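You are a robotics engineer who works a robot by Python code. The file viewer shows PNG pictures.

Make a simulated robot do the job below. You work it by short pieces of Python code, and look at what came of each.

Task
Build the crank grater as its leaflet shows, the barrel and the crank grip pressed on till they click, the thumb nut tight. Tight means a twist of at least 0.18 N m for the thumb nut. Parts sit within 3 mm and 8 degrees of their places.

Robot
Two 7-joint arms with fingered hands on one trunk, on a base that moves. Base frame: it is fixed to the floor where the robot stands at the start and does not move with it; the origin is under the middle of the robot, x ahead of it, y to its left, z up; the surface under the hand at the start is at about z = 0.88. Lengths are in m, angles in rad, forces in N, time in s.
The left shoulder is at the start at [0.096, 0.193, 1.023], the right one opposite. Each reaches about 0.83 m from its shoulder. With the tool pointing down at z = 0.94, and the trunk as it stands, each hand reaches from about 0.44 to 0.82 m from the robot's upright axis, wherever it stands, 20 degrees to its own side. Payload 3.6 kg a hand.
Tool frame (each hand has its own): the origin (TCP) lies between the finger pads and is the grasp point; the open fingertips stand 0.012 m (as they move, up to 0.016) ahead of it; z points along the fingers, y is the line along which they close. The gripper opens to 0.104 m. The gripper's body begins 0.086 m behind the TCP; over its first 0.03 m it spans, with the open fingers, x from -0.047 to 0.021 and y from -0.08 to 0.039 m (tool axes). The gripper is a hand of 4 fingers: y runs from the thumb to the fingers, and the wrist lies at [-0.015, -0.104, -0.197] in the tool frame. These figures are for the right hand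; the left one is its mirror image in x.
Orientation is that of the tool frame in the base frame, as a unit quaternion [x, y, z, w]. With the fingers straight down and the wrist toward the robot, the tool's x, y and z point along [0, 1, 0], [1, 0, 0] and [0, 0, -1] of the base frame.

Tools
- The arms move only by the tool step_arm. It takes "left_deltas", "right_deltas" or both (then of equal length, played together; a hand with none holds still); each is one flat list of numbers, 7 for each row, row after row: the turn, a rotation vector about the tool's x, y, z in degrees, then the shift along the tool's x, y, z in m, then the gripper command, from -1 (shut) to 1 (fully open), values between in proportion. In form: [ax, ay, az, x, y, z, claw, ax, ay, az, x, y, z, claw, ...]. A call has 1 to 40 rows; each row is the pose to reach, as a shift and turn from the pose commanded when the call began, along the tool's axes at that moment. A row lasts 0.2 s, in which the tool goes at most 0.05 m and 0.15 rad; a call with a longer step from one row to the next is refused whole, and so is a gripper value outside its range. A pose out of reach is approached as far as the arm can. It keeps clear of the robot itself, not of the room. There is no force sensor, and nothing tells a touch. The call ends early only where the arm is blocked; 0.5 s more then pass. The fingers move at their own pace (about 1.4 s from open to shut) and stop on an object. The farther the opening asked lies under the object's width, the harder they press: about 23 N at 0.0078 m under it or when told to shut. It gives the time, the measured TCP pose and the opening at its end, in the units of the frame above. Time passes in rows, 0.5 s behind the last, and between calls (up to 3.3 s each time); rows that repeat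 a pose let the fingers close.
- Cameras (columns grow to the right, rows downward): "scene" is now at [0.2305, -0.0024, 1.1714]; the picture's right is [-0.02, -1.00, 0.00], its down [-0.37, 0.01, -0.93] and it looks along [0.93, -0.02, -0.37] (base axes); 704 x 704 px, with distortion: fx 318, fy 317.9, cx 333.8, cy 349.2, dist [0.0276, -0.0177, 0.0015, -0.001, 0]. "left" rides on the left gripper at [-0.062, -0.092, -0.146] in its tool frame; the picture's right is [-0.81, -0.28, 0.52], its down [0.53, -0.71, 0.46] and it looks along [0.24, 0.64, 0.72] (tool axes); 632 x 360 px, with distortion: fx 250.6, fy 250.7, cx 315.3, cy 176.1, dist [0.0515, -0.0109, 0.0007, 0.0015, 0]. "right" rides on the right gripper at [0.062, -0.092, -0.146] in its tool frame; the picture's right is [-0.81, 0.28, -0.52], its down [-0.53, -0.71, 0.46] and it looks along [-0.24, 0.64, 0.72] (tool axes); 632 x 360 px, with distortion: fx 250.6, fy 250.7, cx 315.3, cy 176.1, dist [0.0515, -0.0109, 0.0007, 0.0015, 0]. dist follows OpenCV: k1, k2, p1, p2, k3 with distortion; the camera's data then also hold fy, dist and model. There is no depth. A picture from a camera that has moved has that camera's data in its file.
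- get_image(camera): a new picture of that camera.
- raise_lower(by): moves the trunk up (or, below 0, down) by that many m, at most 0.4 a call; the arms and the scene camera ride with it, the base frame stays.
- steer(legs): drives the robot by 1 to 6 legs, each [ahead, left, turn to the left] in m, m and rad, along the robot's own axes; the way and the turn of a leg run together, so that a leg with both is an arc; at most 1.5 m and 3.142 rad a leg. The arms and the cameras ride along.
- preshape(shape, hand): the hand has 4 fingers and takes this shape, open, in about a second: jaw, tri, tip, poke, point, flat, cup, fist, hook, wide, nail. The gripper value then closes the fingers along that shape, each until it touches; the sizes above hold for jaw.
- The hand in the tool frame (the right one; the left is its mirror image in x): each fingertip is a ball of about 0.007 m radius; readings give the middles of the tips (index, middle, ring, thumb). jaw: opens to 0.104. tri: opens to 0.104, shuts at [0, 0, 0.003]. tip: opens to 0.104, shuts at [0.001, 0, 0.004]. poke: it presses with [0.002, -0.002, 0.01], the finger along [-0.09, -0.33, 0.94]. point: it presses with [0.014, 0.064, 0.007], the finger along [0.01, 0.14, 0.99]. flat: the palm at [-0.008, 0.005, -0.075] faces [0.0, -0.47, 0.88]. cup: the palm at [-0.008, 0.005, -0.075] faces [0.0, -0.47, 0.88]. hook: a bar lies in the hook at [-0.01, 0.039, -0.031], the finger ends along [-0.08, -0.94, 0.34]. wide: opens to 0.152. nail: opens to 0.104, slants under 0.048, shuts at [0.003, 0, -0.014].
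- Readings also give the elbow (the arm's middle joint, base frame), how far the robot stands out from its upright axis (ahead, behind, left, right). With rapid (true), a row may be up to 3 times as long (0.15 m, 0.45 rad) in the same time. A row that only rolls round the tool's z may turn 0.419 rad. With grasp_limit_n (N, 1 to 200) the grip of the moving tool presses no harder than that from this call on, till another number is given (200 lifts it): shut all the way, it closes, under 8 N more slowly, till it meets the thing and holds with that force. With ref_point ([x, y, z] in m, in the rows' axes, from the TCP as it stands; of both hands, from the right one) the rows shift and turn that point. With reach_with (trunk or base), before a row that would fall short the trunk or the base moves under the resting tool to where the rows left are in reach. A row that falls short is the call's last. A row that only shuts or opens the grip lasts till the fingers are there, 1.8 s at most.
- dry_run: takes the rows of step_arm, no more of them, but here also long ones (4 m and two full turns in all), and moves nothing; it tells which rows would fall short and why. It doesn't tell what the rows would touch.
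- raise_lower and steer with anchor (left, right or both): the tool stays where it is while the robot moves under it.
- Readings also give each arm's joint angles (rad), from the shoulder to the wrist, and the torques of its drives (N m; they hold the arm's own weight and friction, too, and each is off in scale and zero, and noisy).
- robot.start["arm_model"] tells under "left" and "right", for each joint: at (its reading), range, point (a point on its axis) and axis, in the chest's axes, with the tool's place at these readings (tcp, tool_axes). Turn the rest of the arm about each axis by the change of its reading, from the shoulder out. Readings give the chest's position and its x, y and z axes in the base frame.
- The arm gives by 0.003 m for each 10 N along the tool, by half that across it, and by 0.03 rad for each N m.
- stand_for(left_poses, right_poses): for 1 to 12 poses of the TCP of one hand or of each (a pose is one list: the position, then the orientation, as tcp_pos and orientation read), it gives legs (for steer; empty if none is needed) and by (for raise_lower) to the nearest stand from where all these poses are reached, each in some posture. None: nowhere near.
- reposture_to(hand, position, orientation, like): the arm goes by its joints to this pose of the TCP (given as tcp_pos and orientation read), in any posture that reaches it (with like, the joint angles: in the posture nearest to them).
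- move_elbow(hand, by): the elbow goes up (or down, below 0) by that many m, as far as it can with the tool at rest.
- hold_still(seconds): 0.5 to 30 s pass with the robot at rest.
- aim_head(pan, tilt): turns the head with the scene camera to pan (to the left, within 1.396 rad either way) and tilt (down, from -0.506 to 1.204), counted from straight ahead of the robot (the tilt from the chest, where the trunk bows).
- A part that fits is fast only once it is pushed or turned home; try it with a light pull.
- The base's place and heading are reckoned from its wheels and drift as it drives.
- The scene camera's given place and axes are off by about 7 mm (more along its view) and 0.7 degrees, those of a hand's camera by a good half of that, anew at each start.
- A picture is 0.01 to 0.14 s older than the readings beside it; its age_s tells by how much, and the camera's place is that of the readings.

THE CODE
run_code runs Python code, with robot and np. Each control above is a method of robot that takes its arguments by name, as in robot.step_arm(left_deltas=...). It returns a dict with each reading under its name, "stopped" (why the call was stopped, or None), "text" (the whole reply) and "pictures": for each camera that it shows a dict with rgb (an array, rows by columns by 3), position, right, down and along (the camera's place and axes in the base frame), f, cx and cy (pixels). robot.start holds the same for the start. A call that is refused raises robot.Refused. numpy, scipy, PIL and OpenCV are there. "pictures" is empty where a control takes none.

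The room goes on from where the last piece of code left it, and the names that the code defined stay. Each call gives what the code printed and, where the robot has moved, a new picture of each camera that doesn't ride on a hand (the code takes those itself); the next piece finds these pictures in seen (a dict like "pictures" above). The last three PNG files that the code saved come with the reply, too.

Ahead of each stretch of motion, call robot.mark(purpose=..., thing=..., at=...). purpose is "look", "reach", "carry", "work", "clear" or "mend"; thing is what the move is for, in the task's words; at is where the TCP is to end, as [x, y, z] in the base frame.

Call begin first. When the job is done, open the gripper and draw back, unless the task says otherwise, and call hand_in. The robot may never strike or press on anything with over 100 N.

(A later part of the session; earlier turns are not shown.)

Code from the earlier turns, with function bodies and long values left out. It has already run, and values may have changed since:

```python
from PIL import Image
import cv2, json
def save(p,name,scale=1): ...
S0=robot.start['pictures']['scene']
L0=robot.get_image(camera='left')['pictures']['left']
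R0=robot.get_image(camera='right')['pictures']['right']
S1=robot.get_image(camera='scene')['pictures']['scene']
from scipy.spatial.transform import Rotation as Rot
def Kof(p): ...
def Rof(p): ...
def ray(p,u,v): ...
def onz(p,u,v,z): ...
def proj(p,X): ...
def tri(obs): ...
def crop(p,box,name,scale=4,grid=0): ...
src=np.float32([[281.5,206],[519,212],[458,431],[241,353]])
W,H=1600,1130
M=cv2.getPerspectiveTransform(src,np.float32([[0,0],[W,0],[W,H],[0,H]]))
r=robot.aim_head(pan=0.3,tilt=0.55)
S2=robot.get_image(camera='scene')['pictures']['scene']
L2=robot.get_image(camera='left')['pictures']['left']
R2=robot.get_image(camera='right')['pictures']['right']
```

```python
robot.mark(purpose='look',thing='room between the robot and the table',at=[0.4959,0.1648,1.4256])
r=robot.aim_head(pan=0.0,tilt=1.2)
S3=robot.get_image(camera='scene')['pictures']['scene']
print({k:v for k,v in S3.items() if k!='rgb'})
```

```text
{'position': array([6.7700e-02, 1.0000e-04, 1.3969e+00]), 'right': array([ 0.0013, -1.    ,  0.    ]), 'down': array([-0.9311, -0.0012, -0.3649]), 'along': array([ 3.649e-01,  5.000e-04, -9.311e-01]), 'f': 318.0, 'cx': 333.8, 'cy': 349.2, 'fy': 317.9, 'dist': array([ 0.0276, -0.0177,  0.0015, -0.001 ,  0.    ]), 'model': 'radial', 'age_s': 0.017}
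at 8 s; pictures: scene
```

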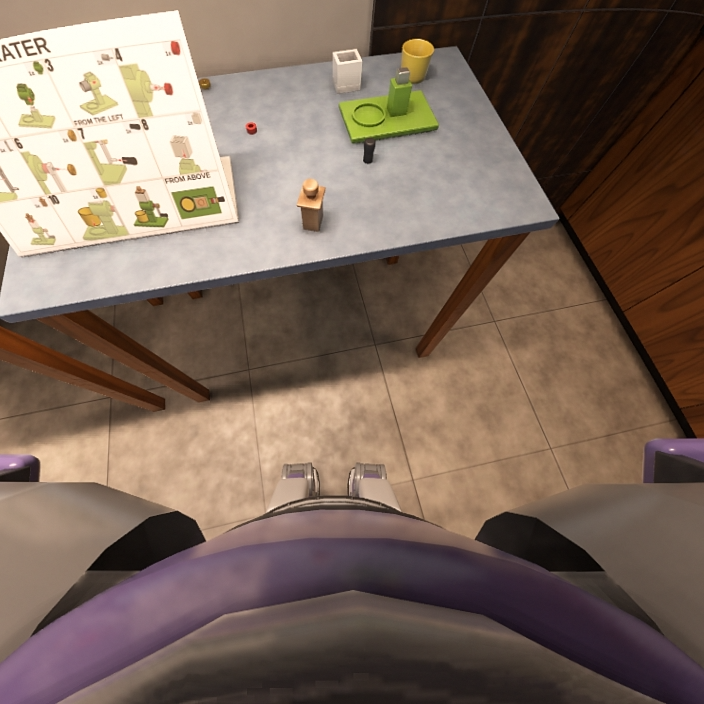

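```python
TO=np.array([0.5627,-0.4626]); TH=np.arctan2(0.5627-0.3368,0.6091+0.4626)
E1=np.array([np.cos(TH),np.sin(TH),0]);E2=np.array([-np.sin(TH),np.cos(TH),0]);EZ=np.array([0,0,1.])
def T2B(a,b,z=0): return np.array([TO[0],TO[1],0])+a*E1+b*E2+z*EZ
def B2T(X):
    d=np.array(X,float)-[TO[0],TO[1],0]; return np.array([d@E1,d@E2,d[2]])
ST={}
def upd(r):
    global ST
    if 'left_tcp_pos' in r: ST=r
    if r.get('stopped'): print('STOPPED:',r['stopped'])
    return r
upd(r)
def leg_to(x,y,h,cur=None):
    x0,y0,h0=cur if cur is not None else ST['robot x, y, heading']
    th=h-h0; d=np.array([[np.cos(h0),np.sin(h0)],[-np.sin(h0),np.cos(h0)]])@np.array([x-x0,y-y0])
    if abs(th)>1e-4:
        V=np.array([[np.sin(th)/th,-(1-np.cos(th))/th],[(1-np.cos(th))/th,np.sin(th)/th]]); d=np.linalg.solve(V,d)
    return [float(d[0]),float(d[1]),float(th)]
def snap(c): return robot.get_image(camera=c)['pictures'][c]
P=T2B(-0.2,0.75)
robot.mark(purpose='reach',thing='housing and barrel',at=T2B(0.295,0.91,1.425).tolist())
r=upd(robot.steer(legs=[leg_to(P[0],P[1],TH)]))
r=upd(robot.aim_head(pan=0.1,tilt=0.75))
print(r['text'])
S4,L4,R4=snap('scene'),snap('left'),snap('right')
save(L4,'left.png',2);save(R4,'right.png',2)
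```

```text
time: 12.1
left_tcp_pos: [0.6659, 0.4878, 1.4267]
left_orientation: [0.632, 0.775, 0.0, 0.001]
left_grip_width: 0.1035
left_shape: jaw
left_fingertips: [[-0.006, 0.0578, 0.0031], [0.0101, 0.0592, 0.0045], [0.0282, 0.0601, 0.0006], [0.0004, -0.0587, 0.0028]]
left_joint angles: [2.012, 0.531, -0.906, 1.407, 1.164, -1.967, 0.691]
left_joint torques: [14.35, -0.98, 5.24, 0.96, -0.39, 0.41, 0.0]
left_elbow: [0.4134, 0.6052, 1.4056]
right_tcp_pos: [0.708, 0.1164, 1.4189]
right_orientation: [0.631, 0.776, 0.0, 0.0]
right_grip_width: 0.1036
right_shape: jaw
right_fingertips: [[0.0057, 0.0577, 0.0029], [-0.0106, 0.0587, 0.0042], [-0.0279, 0.0593, -0.0006], [-0.0001, -0.0594, 0.0013]]
right_joint angles: [2.126, 0.761, -1.098, 1.573, -1.749, 1.873, -2.4]
right_joint torques: [9.51, -2.32, 8.49, -0.36, -0.28, -0.68, 0.06]
right_elbow: [0.5149, -0.1088, 1.4172]
trunk travel left (down, up): [-0.53, 0.006]
robot x, y, heading: [0.2092, 0.2276, 0.202]
stands out: [0.571, 0.26, 0.41, 0.466]
chest position: [0.2029, 0.2242, 1.3115]
chest axes: [[0.969, 0.1997, -0.1453], [-0.2019, 0.9794, 0.0], [0.1423, 0.0294, 0.9894]]
head pan, tilt: [0.098, 0.75]
at 12 s; pictures: scene, left.png, right.png
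```

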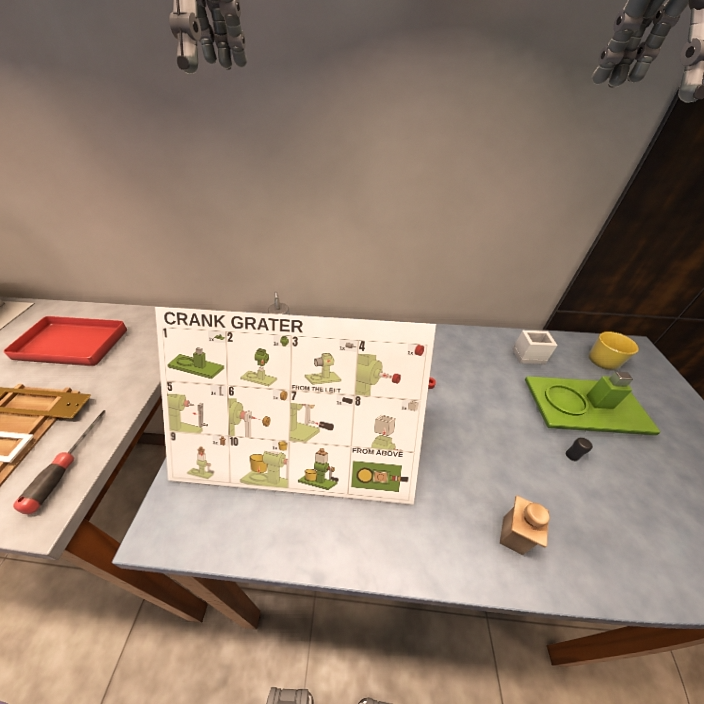

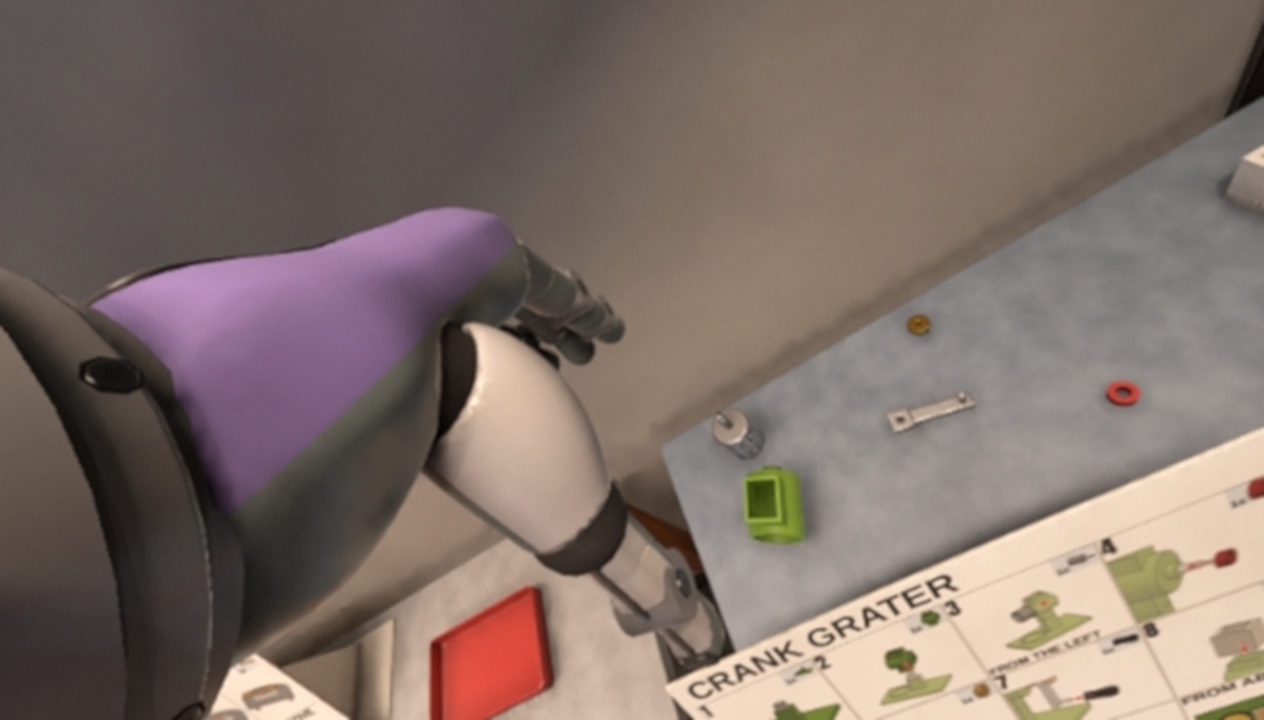

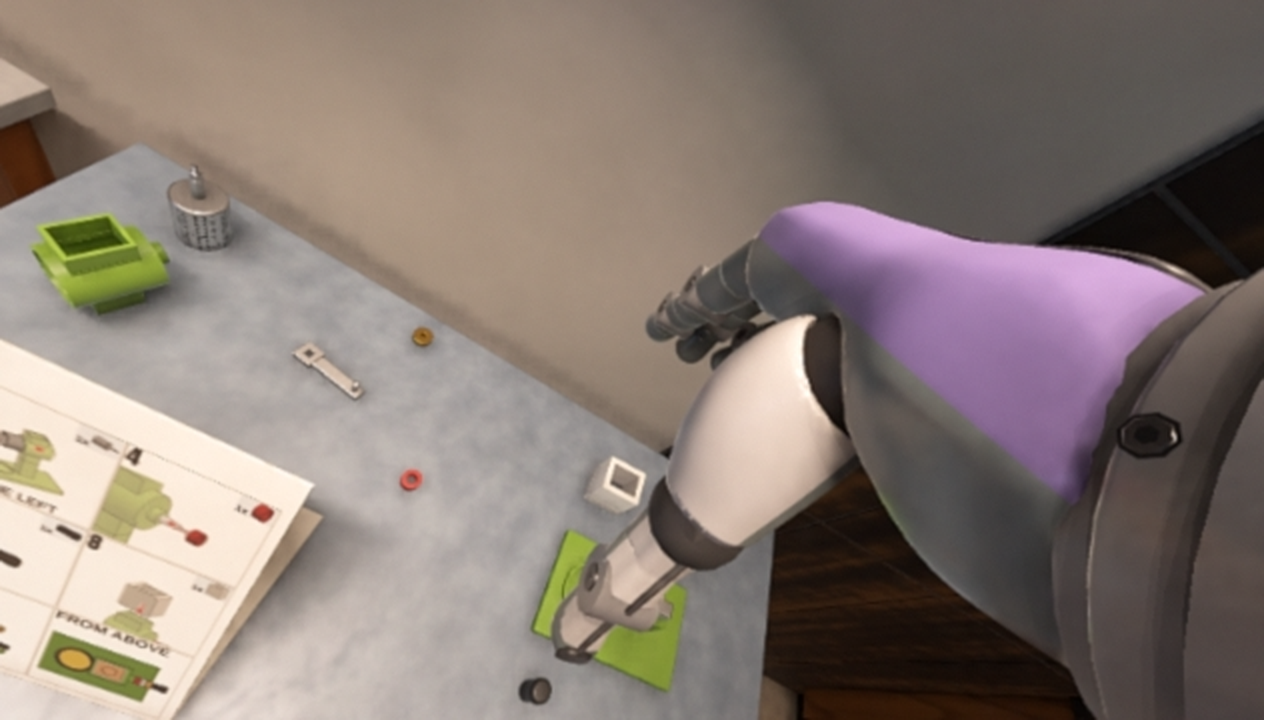

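```python
crop(L4,(335,190,425,285),'a.png',11,grid=10)
crop(R4,(5,65,135,170),'b.png',10,grid=10)
src=np.float32([[155,307],[436,324],[415,502],[166,480]])
M=cv2.getPerspectiveTransform(src,np.float32([[0,0],[W,0],[W,H],[0,H]]))
Image.fromarray(cv2.warpPerspective(S4['rgb'],M,(W,H),flags=cv2.INTER_CUBIC)).save('leaf.png')
```

```text
at 12 s; pictures: a.png, b.png, leaf.png
```

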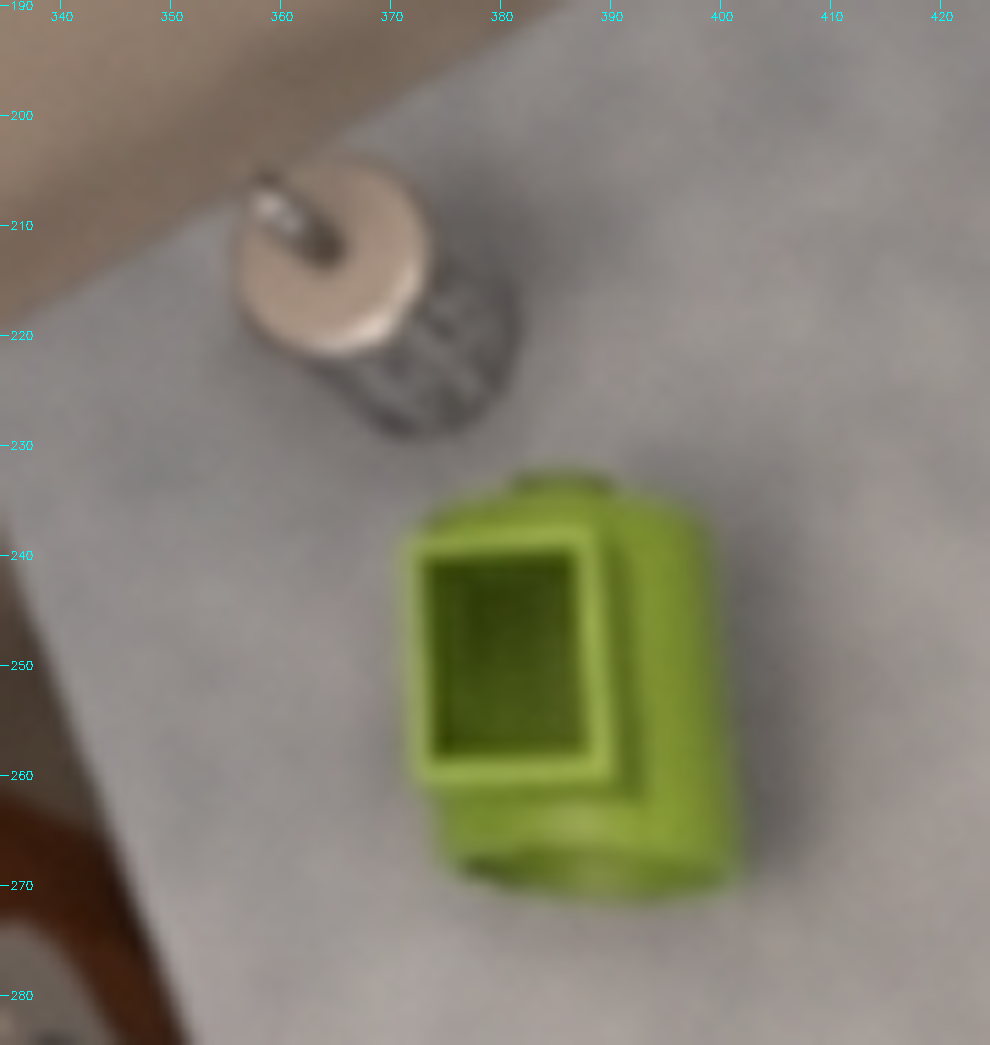

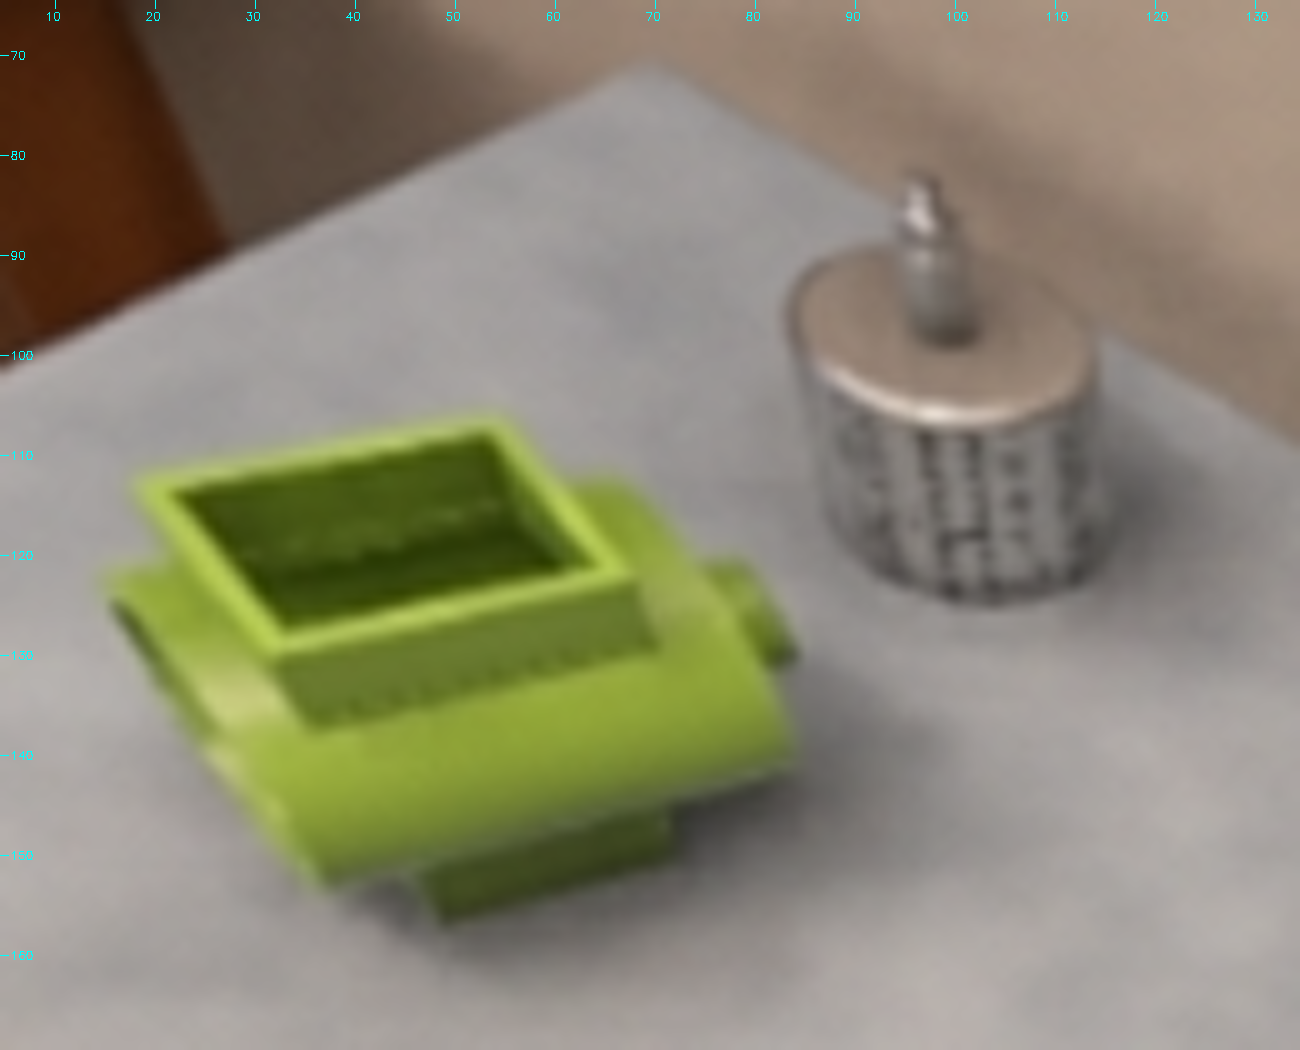

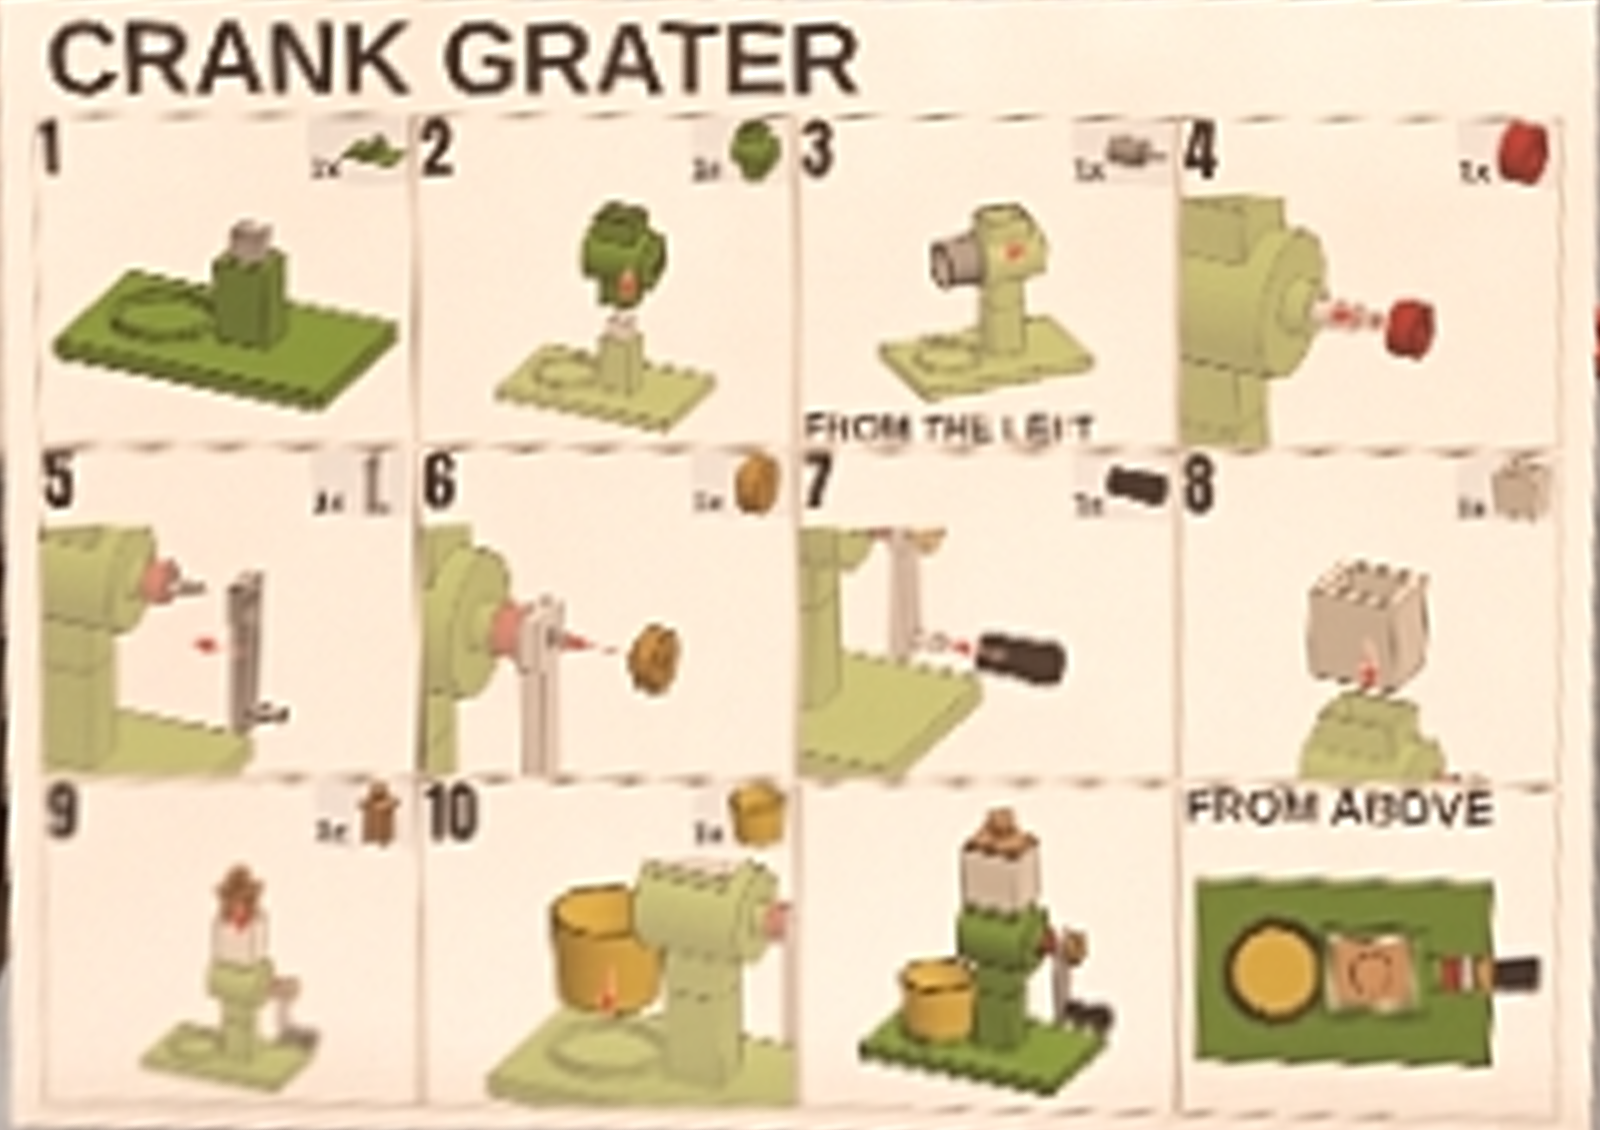

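```python
np.set_printoptions(precision=4,suppress=True,linewidth=150)
def tt(n,obs):
    X,e=tri(obs); print(n,X,'T',B2T(X),[tuple(x) for x in e]); return X
hA=tt('h nearL',[(L4,372.3,261),(R4,17.7,112.3)])
hB=tt('h farL',[(L4,371.3,238.3),(R4,54.5,105.6)])
hC=tt('h farR',[(L4,388.6,237),(R4,68,122)])
hD=tt('h nearR',[(L4,390.2,260.3),(R4,32.2,130.2)])
print(np.linalg.norm(hA-hB),np.linalg.norm(hC-hD),np.linalg.norm(hB-hC),np.linalg.norm(hA-hD),np.degrees(np.arctan2(*(B2T(hB+hC)-B2T(hA+hD))[[1,0]])))
tt('barrel top',[(L4,364.6,212.6),(R4,98.7,97.3)])
tt('barrel tip',[(L4,358.3,206.3),(R4,96.3,82.5),(S4,276,293)])
tt('corner',[(L4,331,223),(R4,69.5,71)])
tt('nut',[(L4,459.3,162),(R4,211.3,168.3)])
tt('crank hub',[(L4,449.8,210),(R4,154.3,176.5)])
tt('crank pin',[(L4,482,201),(R4,177,195)])
tt('red',[(L4,561.5,196),(R4,205.5,239.5)])
tt('leaf TL',[(L4,332.5,342),(S4,155,307)])
tt('leaf TR',[(R4,157,242.5),(S4,436,324)])
for u,v in [(50,585),(112,563),(704,625)]: print(B2T(onz(S4,u,v,.88)))
for u,v in [(113,563),(52,556),(164,400)]: print(B2T(onz(S4,u,v,.88)))
# wall: vertical seam of dark panel
for p,pts in [(S0,[(367,0),(358,325)]),(S2,[(535,0),(456,345)]),(S4,[(704,95),(545,328)])]:
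    print([B2T(p['position'])]+[np.round(B2T(p['position']+ray(p,*q))-B2T(p['position']),4) for q in pts])
```

```text
h nearL [0.76   0.5867 0.9935] T [0.4095 0.986  0.9935] [(np.float64(-0.2), np.float64(-0.6)), (np.float64(-0.8), np.float64(0.4))]
h farL [0.8098 0.5751 0.9955] T [0.4558 0.9645 0.9955] [(np.float64(-0.1), np.float64(-0.2)), (np.float64(-0.2), np.float64(0.1))]
h farR [0.8012 0.5345 0.9954] T [0.439  0.9264 0.9954] [(np.float64(-0.1), np.float64(-0.3)), (np.float64(-0.3), np.float64(0.2))]
h nearR [0.752  0.5467 0.9917] T [0.3934 0.9486 0.9917] [(np.float64(-0.2), np.float64(-0.5)), (np.float64(-0.6), np.float64(0.4))]
0.05116173086747274 0.05084571532445935 0.041580507841242155 0.04080236244317849 -25.42754968566273
barrel top [0.898  0.5862 0.9596] T [0.5444 0.9571 0.9596] [(np.float64(-0.2), np.float64(-0.4)), (np.float64(-0.4), np.float64(0.3))]
barrel tip [0.9002 0.5883 1.0001] T [0.547  0.9587 1.0001] [(np.float64(-0.6), np.float64(-0.0)), (np.float64(0.3), np.float64(1.4)), (np.float64(-0.1), np.float64(-0.6))]
corner [0.9334 0.7196 0.8973] T [0.6066 1.0803 0.8973] [(np.float64(-0.1), np.float64(-0.2)), (np.float64(-0.3), np.float64(0.2))]
nut [0.9808 0.3188 0.8947] T [0.5703 0.6784 0.8947] [(np.float64(-0.2), np.float64(-0.4)), (np.float64(-0.3), np.float64(0.3))]
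crank hub [0.8624 0.3902 0.8917] T [0.4691 0.7726 0.8917] [(np.float64(-0.2), np.float64(-0.5)), (np.float64(-0.4), np.float64(0.4))]
crank pin [0.8603 0.3188 0.8948] T [0.4524 0.7033 0.8948] [(np.float64(-0.4), np.float64(-0.7)), (np.float64(-0.6), np.float64(0.5))]
red [0.8208 0.1896 0.8956] T [0.3871 0.5849 0.8956] [(np.float64(-0.3), np.float64(-0.4)), (np.float64(-0.2), np.float64(0.3))]
leaf TL [0.6117 0.637  1.1422] T [0.2747 1.0658 1.1422] [(np.float64(-0.2), np.float64(0.2)), (np.float64(0.3), np.float64(0.0))]
leaf TR [0.6972 0.2232 1.1428] T [0.2731 0.6433 1.1428] [(np.float64(0.6), np.float64(0.9)), (np.float64(-1.0), np.float64(-0.5))]
[-0.0354  1.1622  0.88  ]
[-0.0011  1.0905  0.88  ]
[-0.0036  0.2671  0.88  ]
[-0.001  1.089  0.88 ]
[-0.0015  1.1849  0.88  ]
[0.2918 1.1591 0.88  ]
[array([-0.2301,  0.5188,  1.1714]), array([ 0.8588, -0.2748,  0.4323]), array([ 0.9079, -0.2914, -0.3012])]
[array([-0.3504,  0.5758,  1.4493]), array([ 0.914 , -0.3106,  0.2611]), array([ 0.8326, -0.2825, -0.4764])]
[array([-0.1018,  0.7552,  1.4305]), array([ 0.7936, -0.6067, -0.0456]), array([ 0.6959, -0.4867, -0.528 ])]
at 12 s; pictures: none, as the robot has not moved
```

```python
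import time
from scipy.optimize import least_squares
from scipy.spatial.transform import Slerp
AM=robot.start['arm_model']
def rv(v): return Rot.from_rotvec(v).as_matrix()
def rod(a,t):
    K=np.array([[0,-a[2],a[1]],[a[2],0,-a[0]],[-a[1],a[0],0]]); return np.eye(3)+np.sin(t)*K+(1-np.cos(t))*K@K
def fk_chest(h,q):
    m=AM[h]; R=np.eye(3); t=np.zeros(3); pts=[]
    for i in range(7):
        p=np.array(m['point'][i]); a=np.array(m['axis'][i]); a=a/np.linalg.norm(a)
        pts.append(R@p+t)
        Ri=rod(a,q[i]-m['at'][i]); t=R@(p-Ri@p)+t; R=R@Ri
    return R@np.array(m['tcp'])+t, R@np.array(m['tool_axes']).T, np.array(pts)
def chest(st=None):
    st=st or ST; return np.array(st['chest position']),np.array(st['chest axes']).T
def fk(h,q,ch=None):
    c,C=ch or chest(); p,R,pts=fk_chest(h,q); return C@p+c,C@R,pts@C.T+c
def pose(h,st=None):
    st=st or ST; return np.array(st[h+'_tcp_pos']),Rot.from_quat(st[h+'_orientation']).as_matrix()
for h in('left','right'):
    p,R,pts=fk(h,ST[h+'_joint angles']); print(p-pose(h)[0],Rot.from_matrix(R.T@pose(h)[1]).as_rotvec(),pts[3]-ST[h+'_elbow'])
    m=AM[h];P_=np.array(m['point']);print(np.linalg.norm(np.diff(P_,axis=0),axis=1))
def chest_at(a,b,hd,dz):
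    # dz: 0 = top
    s=-dz/0.28; bow=0.146+(0.641-0.146)*s**0.8 if s>0 else 0.146
    x=-0.0105+0.0906*s**0.8 if s>0 else -0.0105
    Rz=rod(EZ,TH+hd); return T2B(a,b,1.311+dz)+Rz@np.array([x,0,0]), Rz@rod(np.array([0,1.,0]),bow)
def ik(h,p,R,ch,q0,elb=None,w=0.02):
    lo,hi=np.array(AM[h]['range']).T
    def f(q):
        pp,RR,pts=fk(h,q,ch); e=[(pp-p)*10,Rot.from_matrix(RR.T@R).as_rotvec()*2,(q-q0)*0.003]
        if elb is not None: e.append((pts[3]-elb)*w)
        return np.concatenate(e)
    s=least_squares(f,np.clip(q0,lo+1e-3,hi-1e-3),bounds=(lo,hi))
    pp,RR,pts=fk(h,s.x,ch); return s.x,np.linalg.norm(pp-p),np.linalg.norm(Rot.from_matrix(RR.T@R).as_rotvec()),pts
def segd(A,B,n=25): return A+(B-A)*np.linspace(0,1,n)[:,None]
def leafd(X):
    X=np.atleast_2d(X); Y=np.array([B2T(x) for x in X])
    o=np.array([0.122,0,0.88]); u=np.array([0.274-0.122,0,0.263]); Ln=np.linalg.norm(u); u/=Ln
    s=np.clip((Y-o)@u,0,Ln); b=np.clip(Y[:,1],0.643,1.066)
    Q=o+s[:,None]*u; Q[:,1]=b; return np.linalg.norm(Y-Q,axis=1)
def Tdir(az,el=0):
    az,el=np.radians([az,el]); return np.cos(el)*(np.cos(az)*E1+np.sin(az)*E2)+np.sin(el)*EZ
def Ryz(y,z):
    z=np.array(z,float);z/=np.linalg.norm(z); y=np.array(y,float); y=y-z*(y@z); y/=np.linalg.norm(y); return np.array([np.cross(y,z),y,z]).T
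def report(h,p,R,ch,q0,elb=None):
    q,e,er,pts=ik(h,p,R,ch,np.array(q0),elb)
    cam=p+R@np.array([0.062 if h=='right' else -0.062,-0.092,-0.146])
    print(h,'q',np.round(q,2),'err %.3f %.3f'%(e,er),'elb',np.round(B2T(pts[3]),3),'wr',np.round(B2T(pts[5]),3),'sw %.3f'%np.linalg.norm(pts[5]-pts[1]),'leaf fore %.3f up %.3f hand %.3f cam %.3f'%(leafd(segd(pts[3],pts[5])).min(),leafd(segd(pts[1],pts[3])).min(),leafd(segd(pts[5],p)).min(),leafd(cam)[0]))
    return q
qR=ST['right_joint angles'];qL=ST['left_joint angles']
Rh=Ryz(Tdir(64.6),-EZ); ph=T2B(0.424,0.956,0.978)
for ez in (1.1,1.3,1.6):
    report('right',ph,Rh,chest_at(-0.15,1.04,0,0),qR,T2B(0.1,0.65,ez))
for dz in (-0.1,-0.15):
  for psi in(-60,-75):
    Rb=Ryz(Tdir(psi+90),Tdir(psi,-30)); pb=T2B(0.545,0.957,0.915)
    for ez in (0.9,1.2):
        report('left',pb,Rb,chest_at(-0.15,1.04,0,dz),qL,T2B(0.1,1.5,ez))
crop(S4,(520,60,704,350),'a.png',4,grid=20)
```

```text
[ 0.0002 -0.0005  0.0002] [0.0013 0.     0.0002] [-0.      0.0001  0.0019]
[0.068  0.0936 0.2204 0.0967 0.1958 0.055 ]
[-0.001  -0.0005  0.0008] [0.0014 0.0007 0.0004] [-0.0002  0.0001  0.0006]
[0.068  0.0936 0.2203 0.0968 0.1958 0.055 ]
right q [ 1.95  0.4  -2.47  1.47 -1.57  0.11 -3.  ] err 0.020 0.253 elb [0.151 0.741 1.353] wr [0.321 0.88  1.165] sw 0.485 leaf fore 0.050 up 0.244 hand 0.052 cam 0.058
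right q [ 1.95  0.4  -2.47  1.47 -1.57  0.11 -3.  ] err 0.020 0.253 elb [0.151 0.741 1.353] wr [0.321 0.88  1.165] sw 0.485 leaf fore 0.050 up 0.244 hand 0.052 cam 0.058
right q [ 1.95  0.4  -2.47  1.47 -1.57  0.11 -3.  ] err 0.020 0.253 elb [0.151 0.741 1.353] wr [0.321 0.88  1.165] sw 0.485 leaf fore 0.050 up 0.244 hand 0.052 cam 0.058
left q [ 1.16  0.08 -0.86  1.13 -0.   -0.62  1.92] err 0.000 0.000 elb [0.135 1.235 0.999] wr [0.365 1.059 1.001] sw 0.538 leaf fore 0.095 up 0.176 hand 0.150 cam 0.175
left q [ 1.3   0.16 -1.15  1.13  0.01 -0.62  2.22] err 0.000 0.000 elb [0.156 1.257 1.028] wr [0.365 1.059 1.001] sw 0.538 leaf fore 0.103 up 0.197 hand 0.150 cam 0.175
left q [ 1.22  0.11 -0.82  0.99  0.67 -0.44  1.21] err 0.000 0.000 elb [0.147 1.246 1.014] wr [0.398 1.102 1.001] sw 0.555 leaf fore 0.127 up 0.186 hand 0.182 cam 0.187
left q [ 1.31  0.18 -1.05  0.99  0.66 -0.37  1.44] err 0.000 0.000 elb [0.159 1.262 1.033] wr [0.398 1.102 1.001] sw 0.555 leaf fore 0.134 up 0.201 hand 0.182 cam 0.187
left q [ 1.3   0.16 -0.92  1.33  0.07 -0.8   1.96] err 0.000 0.000 elb [0.159 1.258 0.961] wr [0.365 1.059 1.001] sw 0.508 leaf fore 0.113 up 0.192 hand 0.150 cam 0.175
left q [ 1.5   0.26 -1.26  1.33  0.12 -0.77  2.29] err 0.000 0.000 elb [0.185 1.285 1.007] wr [0.365 1.059 1.001] sw 0.508 leaf fore 0.119 up 0.218 hand 0.150 cam 0.175
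left q [ 1.32  0.19 -0.84  1.22  0.57 -0.6   1.4 ] err 0.000 0.000 elb [0.164 1.269 0.969] wr [0.398 1.102 1.001] sw 0.525 leaf fore 0.146 up 0.203 hand 0.182 cam 0.187
left q [ 1.47  0.28 -1.13  1.22  0.57 -0.5   1.69] err 0.000 0.000 elb [0.181 1.294 1.003] wr [0.398 1.102 1.001] sw 0.525 leaf fore 0.153 up 0.225 hand 0.182 cam 0.187
at 12 s; pictures: a.png
```

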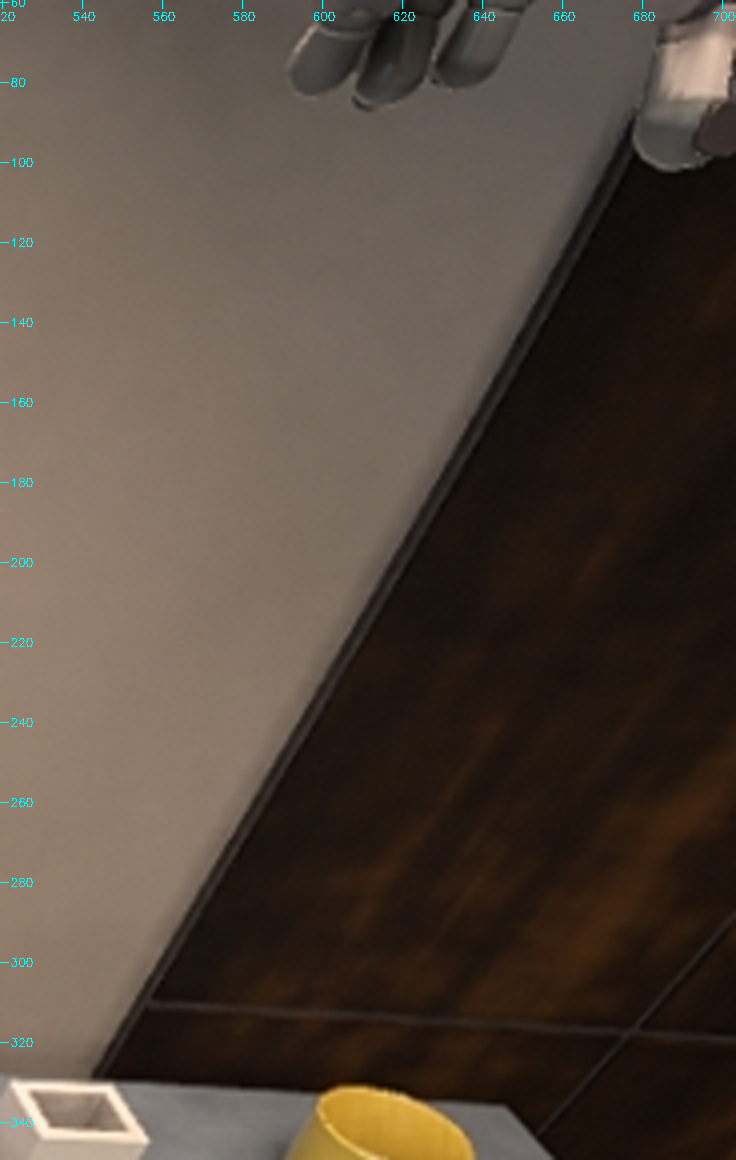

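```python
tt('seam',[(S4,556.5,310),(S0,358.5,310.5),(S2,457,332.5)])
tt('seam up',[(S0,367.5,43),(S2,513,111)])
rng=np.random.default_rng(0)
def multi(h,p,R,ch,elb,n=25):
    lo,hi=np.array(AM[h]['range']).T; out=[]
    for i in range(n):
        q0=rng.uniform(lo,hi); q0[:4]=np.array(ST[h+'_joint angles'])[:4]
        q,e,er,pts=ik(h,p,R,ch,q0,elb,w=0.1)
        if e<0.002 and er<0.01 and not any(np.abs(q-o).max()<0.3 for o in out):
            out.append(q); cam=p+R@np.array([0.062 if h=='right' else -0.062,-0.092,-0.146])
            print(h,'q',np.round(q,2),'elb',np.round(B2T(pts[3]),3),'wr',np.round(B2T(pts[5]),3),'sw %.3f'%np.linalg.norm(pts[5]-pts[1]),'leaf fore %.3f hand %.3f cam %.3f'%(leafd(segd(pts[3],pts[5])).min(),leafd(segd(pts[5],p)).min(),leafd(cam)[0]))
    return out
for ez in (1.3,1.6):
    multi('right',ph,Rh,chest_at(-0.15,1.04,0,0),T2B(0.1,0.65,ez),10)
```

```text
seam [ 1.1302 -0.0938  0.9336] T [0.6313 0.2438 0.9336] [(np.float64(-1.7), np.float64(0.3)), (np.float64(-0.5), np.float64(-1.2)), (np.float64(1.4), np.float64(0.8))]
seam up [ 1.1412 -0.1001  1.537 ] T [0.6409 0.2354 1.537 ] [(np.float64(0.4), np.float64(-0.1)), (np.float64(-0.4), np.float64(0.0))]
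right q [ 1.59  0.47 -1.81  1.04 -1.03  0.74  2.31] elb [0.147 0.731 1.264] wr [0.393 0.855 1.175] sw 0.550 leaf fore 0.071 hand 0.122 cam 0.058
right q [ 1.61  0.47 -1.87  1.04  2.17 -0.72 -0.85] elb [0.148 0.732 1.269] wr [0.393 0.855 1.175] sw 0.550 leaf fore 0.073 hand 0.122 cam 0.058
right q [ 1.83  0.34 -2.39  1.04  2.86 -0.57 -1.19] elb [0.16  0.762 1.321] wr [0.393 0.855 1.175] sw 0.550 leaf fore 0.090 hand 0.122 cam 0.058
right q [ 1.89  0.27 -2.57  1.04  0.03  0.56  1.78] elb [0.164 0.779 1.335] wr [0.393 0.855 1.175] sw 0.550 leaf fore 0.094 hand 0.122 cam 0.058
at 12 s; pictures: none, as the robot has not moved
```

```python
st0=robot.start
def drawarm(p,h,q,ch,name):
    _,_,pts=fk(h,q,ch); im=p['rgb'].copy()
    for A,B in[(pts[1],pts[3]),(pts[3],pts[5]),(pts[5],pts[6])]:
        for s in np.linspace(0,1,6):
            X=A+(B-A)*s; d=X-p['position']
            if d@p['along']<0.05: continue
            ax=(B-A)/np.linalg.norm(B-A); n=np.cross(ax,d); n/=np.linalg.norm(n)
            for rr,col in[(0,(255,0,0)),(.03,(0,255,0)),(-.03,(0,255,0)),(.05,(0,255,255)),(-.05,(0,255,255))]:
                Y=X+n*rr; dd=Y-p['position']
                if dd@p['along']/np.linalg.norm(dd)<0.55: continue
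                u,v=proj(p,Y)[0]; cv2.circle(im,(int(u),int(v)),3,col,-1)
    Image.fromarray(im).save(name)
drawarm(S1,'left',st0['left_joint angles'],chest(st0),'a.png')
drawarm(S2,'left',[2.012, 0.531, -0.906, 1.407, 1.164, -1.967, 0.691],(np.array([-0.0105, 0.0008, 1.3109]),np.array([[0.9894, 0.0, -0.1452], [0.0, 1.0, 0.0], [0.1452, 0.0, 0.9894]]).T),'b.png')
```

```text
at 12 s; pictures: a.png, b.png
```

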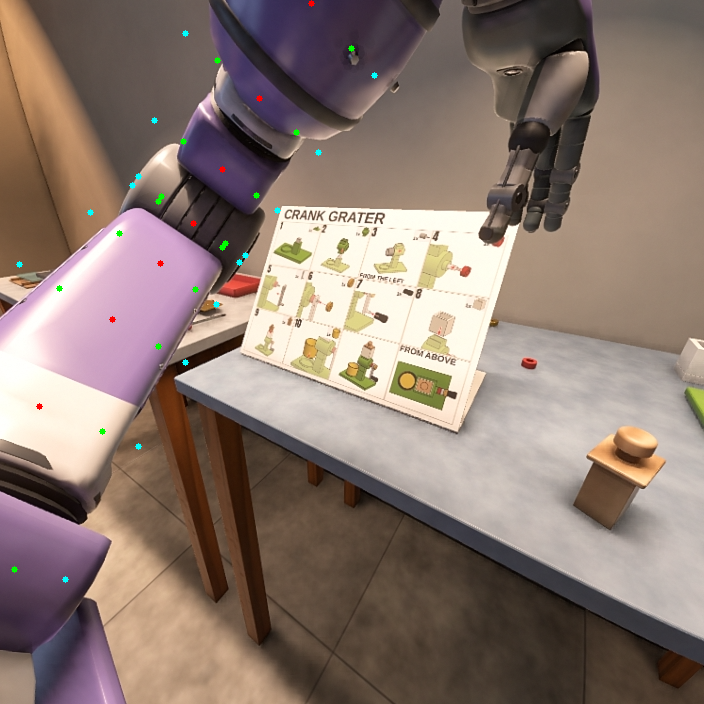

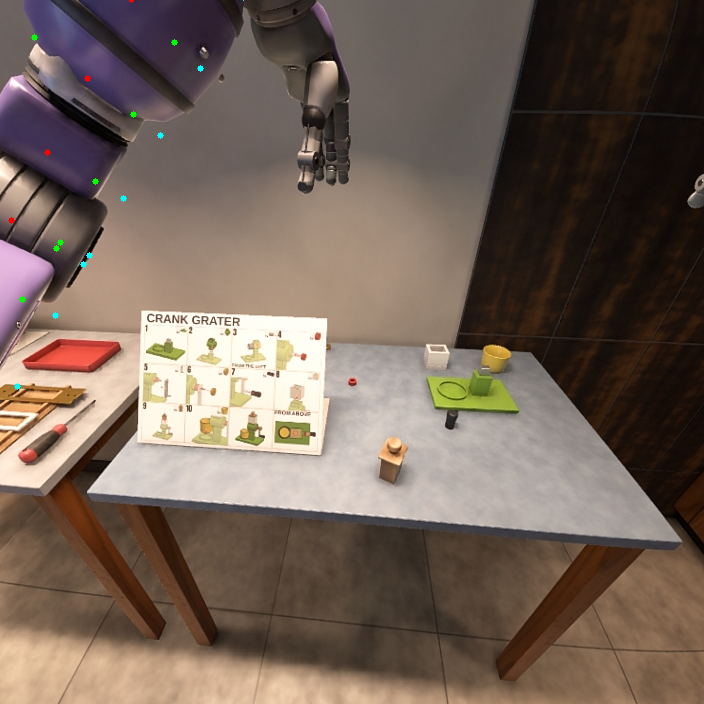

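```python
CMD={}; GR={'left':1.0,'right':1.0}
def sync(hs=('left','right')):
    for h in hs: CMD[h]=pose(h)
def gw(w): return float(np.clip(w/0.052-1,-1,1))
def ang(A,B): return np.linalg.norm(Rot.from_matrix(A.T@B).as_rotvec())
def path(start,wps,v,w,n=None,ease=True):
    P=[start[0]]+[np.array(x[0],float) for x in wps]; Rs=[start[1]]+[x[1] for x in wps]; G=[start[2]]+[x[2] for x in wps]
    T=[0]
    for i in range(len(wps)):
        vv=wps[i][3] if len(wps[i])>3 else v
        T.append(T[-1]+max(np.linalg.norm(P[i+1]-P[i])/vv,ang(Rs[i],Rs[i+1])/w,1e-3))
    T=np.array(T); N=int(np.ceil(T[-1]+(1.5 if ease and T[-1]>2 else 0)-1e-6)); N=max(N,1)
    if n: N=max(n,N)
    wt=np.ones(N)
    if ease and N>=4: wt[0]=.55; wt[-1]=.35; wt[-2]=.75
    ts=np.clip(np.cumsum(wt)/wt.sum()*T[-1],0,T[-1]); sl=Slerp(T,Rot.from_matrix(np.array(Rs))); P=np.array(P)
    return [(np.array([np.interp(t,T,P[:,k]) for k in range(3)]),sl(t).as_matrix(),float(np.interp(t,T,G))) for t in ts]
def rows(base,pl):
    o=[]
    for p,R,g in pl: o+=list(np.degrees(Rot.from_matrix(base[1].T@R).as_rotvec()))+list(base[1].T@(p-base[0]))+[g]
    return [float(x) for x in o]
def brief():
    for h in('left','right'):
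        p,R=pose(h); _,_,pts=fk(h,ST[h+'_joint angles'])
        print(h,'T',B2T(p),'cmd-meas mm',np.round((B2T(CMD[h][0])-B2T(p))*1000,1),'%.2fdeg'%np.degrees(ang(R,CMD[h][1])),'w',ST[h+'_grip_width'],'q',ST[h+'_joint angles'],'elb',np.round(B2T(pts[3]),3),'leaf %.3f'%leafd(segd(pts[3],pts[5])).min())
def go(left=None,right=None,v=0.035,w=0.125,n=None,hold=0,free=True,dry=False,ease=True,quiet=False,**kw):
    W_={h:x for h,x in(('left',left),('right',right)) if x}
    if free and not dry: sync(W_.keys())
    base={h:(pose(h) if free else CMD[h]) for h in W_}
    pl={h:path((*base[h],GR[h]),W_[h],v,w,n,ease) for h in W_}
    N=max(len(x) for x in pl.values())
    pl={h:path((*base[h],GR[h]),W_[h],v,w,N,ease) for h in W_}
    for h in pl: pl[h]+= [pl[h][-1]]*hold
    if dry:
        r=robot.dry_run(**{h+'_deltas':rows(base[h],pl[h][:40]) for h in pl}); print(N,r['text']); return pl
    N+=hold
    for i in range(0,N,40):
        r=upd(robot.step_arm(**{h+'_deltas':rows(CMD[h],pl[h][i:i+40]) for h in pl},**kw))
        if r.get('stopped'):
            print(r['text'][:600]); sync(pl.keys()); break
        for h in pl: CMD[h]=pl[h][i:i+40][-1][:2]; GR[h]=pl[h][i:i+40][-1][2]
    if not quiet: brief()
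    return r
PICS={}
def shoot(tag,cams=('scene','left','right')):
    for c in cams:
        p=snap(c); p['cam']=c; p['st']=ST; PICS[tag+c[0].upper()]=p
    return [PICS[tag+c[0].upper()] for c in cams]
for t,p,c in [('0S',S0,'scene'),('1S',S1,'scene'),('2S',S2,'scene'),('3S',S3,'scene'),('4S',S4,'scene'),('0L',L0,'left'),('2L',L2,'left'),('4L',L4,'left'),('0R',R0,'right'),('2R',R2,'right'),('4R',R4,'right')]:
    p['cam']=c; PICS[t]=p
p,R=pose('left'); print(R.T@(L4['position']-p), R.T@Rof(L4))
p,R=pose('right'); print(R.T@(R4['position']-p), R.T@Rof(R4))
P=T2B(-0.15,1.04)
robot.mark(purpose='reach',thing='housing',at=ph.tolist())
r=upd(robot.steer(legs=[leg_to(P[0],P[1],TH)])); sync()
print(ST['robot x, y, heading'],B2T([*ST['robot x, y, heading'][:2],0]))
s,l,rr=shoot('5'); save(l,'left.png',2);save(rr,'right.png',2); brief()
```

```text
[-0.0621 -0.0907 -0.1462] [[-0.81    0.5328  0.245 ]
 [-0.2739 -0.7132  0.6453]
 [ 0.5185  0.4556  0.7236]]
[ 0.0637 -0.0937 -0.147 ] [[-0.8108 -0.5327 -0.2426]
 [ 0.2748 -0.7124  0.6457]
 [-0.5168  0.4569  0.724 ]]
STOPPED: stopped in leg 1: the robot was blocked (the scanner: something stands in the base's way); the commanded pose is now the measured one
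[0.2042, 0.327, 0.2] [-0.1879  0.8466  0.    ]
left T [0.3143 1.0097 1.4259] cmd-meas mm [0. 0. 0.] 0.00deg w 0.1035 q [2.012, 0.531, -0.906, 1.407, 1.164, -1.967, 0.691] elb [0.091 1.177 1.407] leaf 0.340
right T [0.2778 0.6377 1.42  ] cmd-meas mm [0. 0. 0.] 0.00deg w 0.1036 q [2.126, 0.761, -1.098, 1.573, -1.749, 1.873, -2.4] elb [0.044 0.458 1.418] leaf 0.403
at 18 s; pictures: scene, left.png, right.png
```

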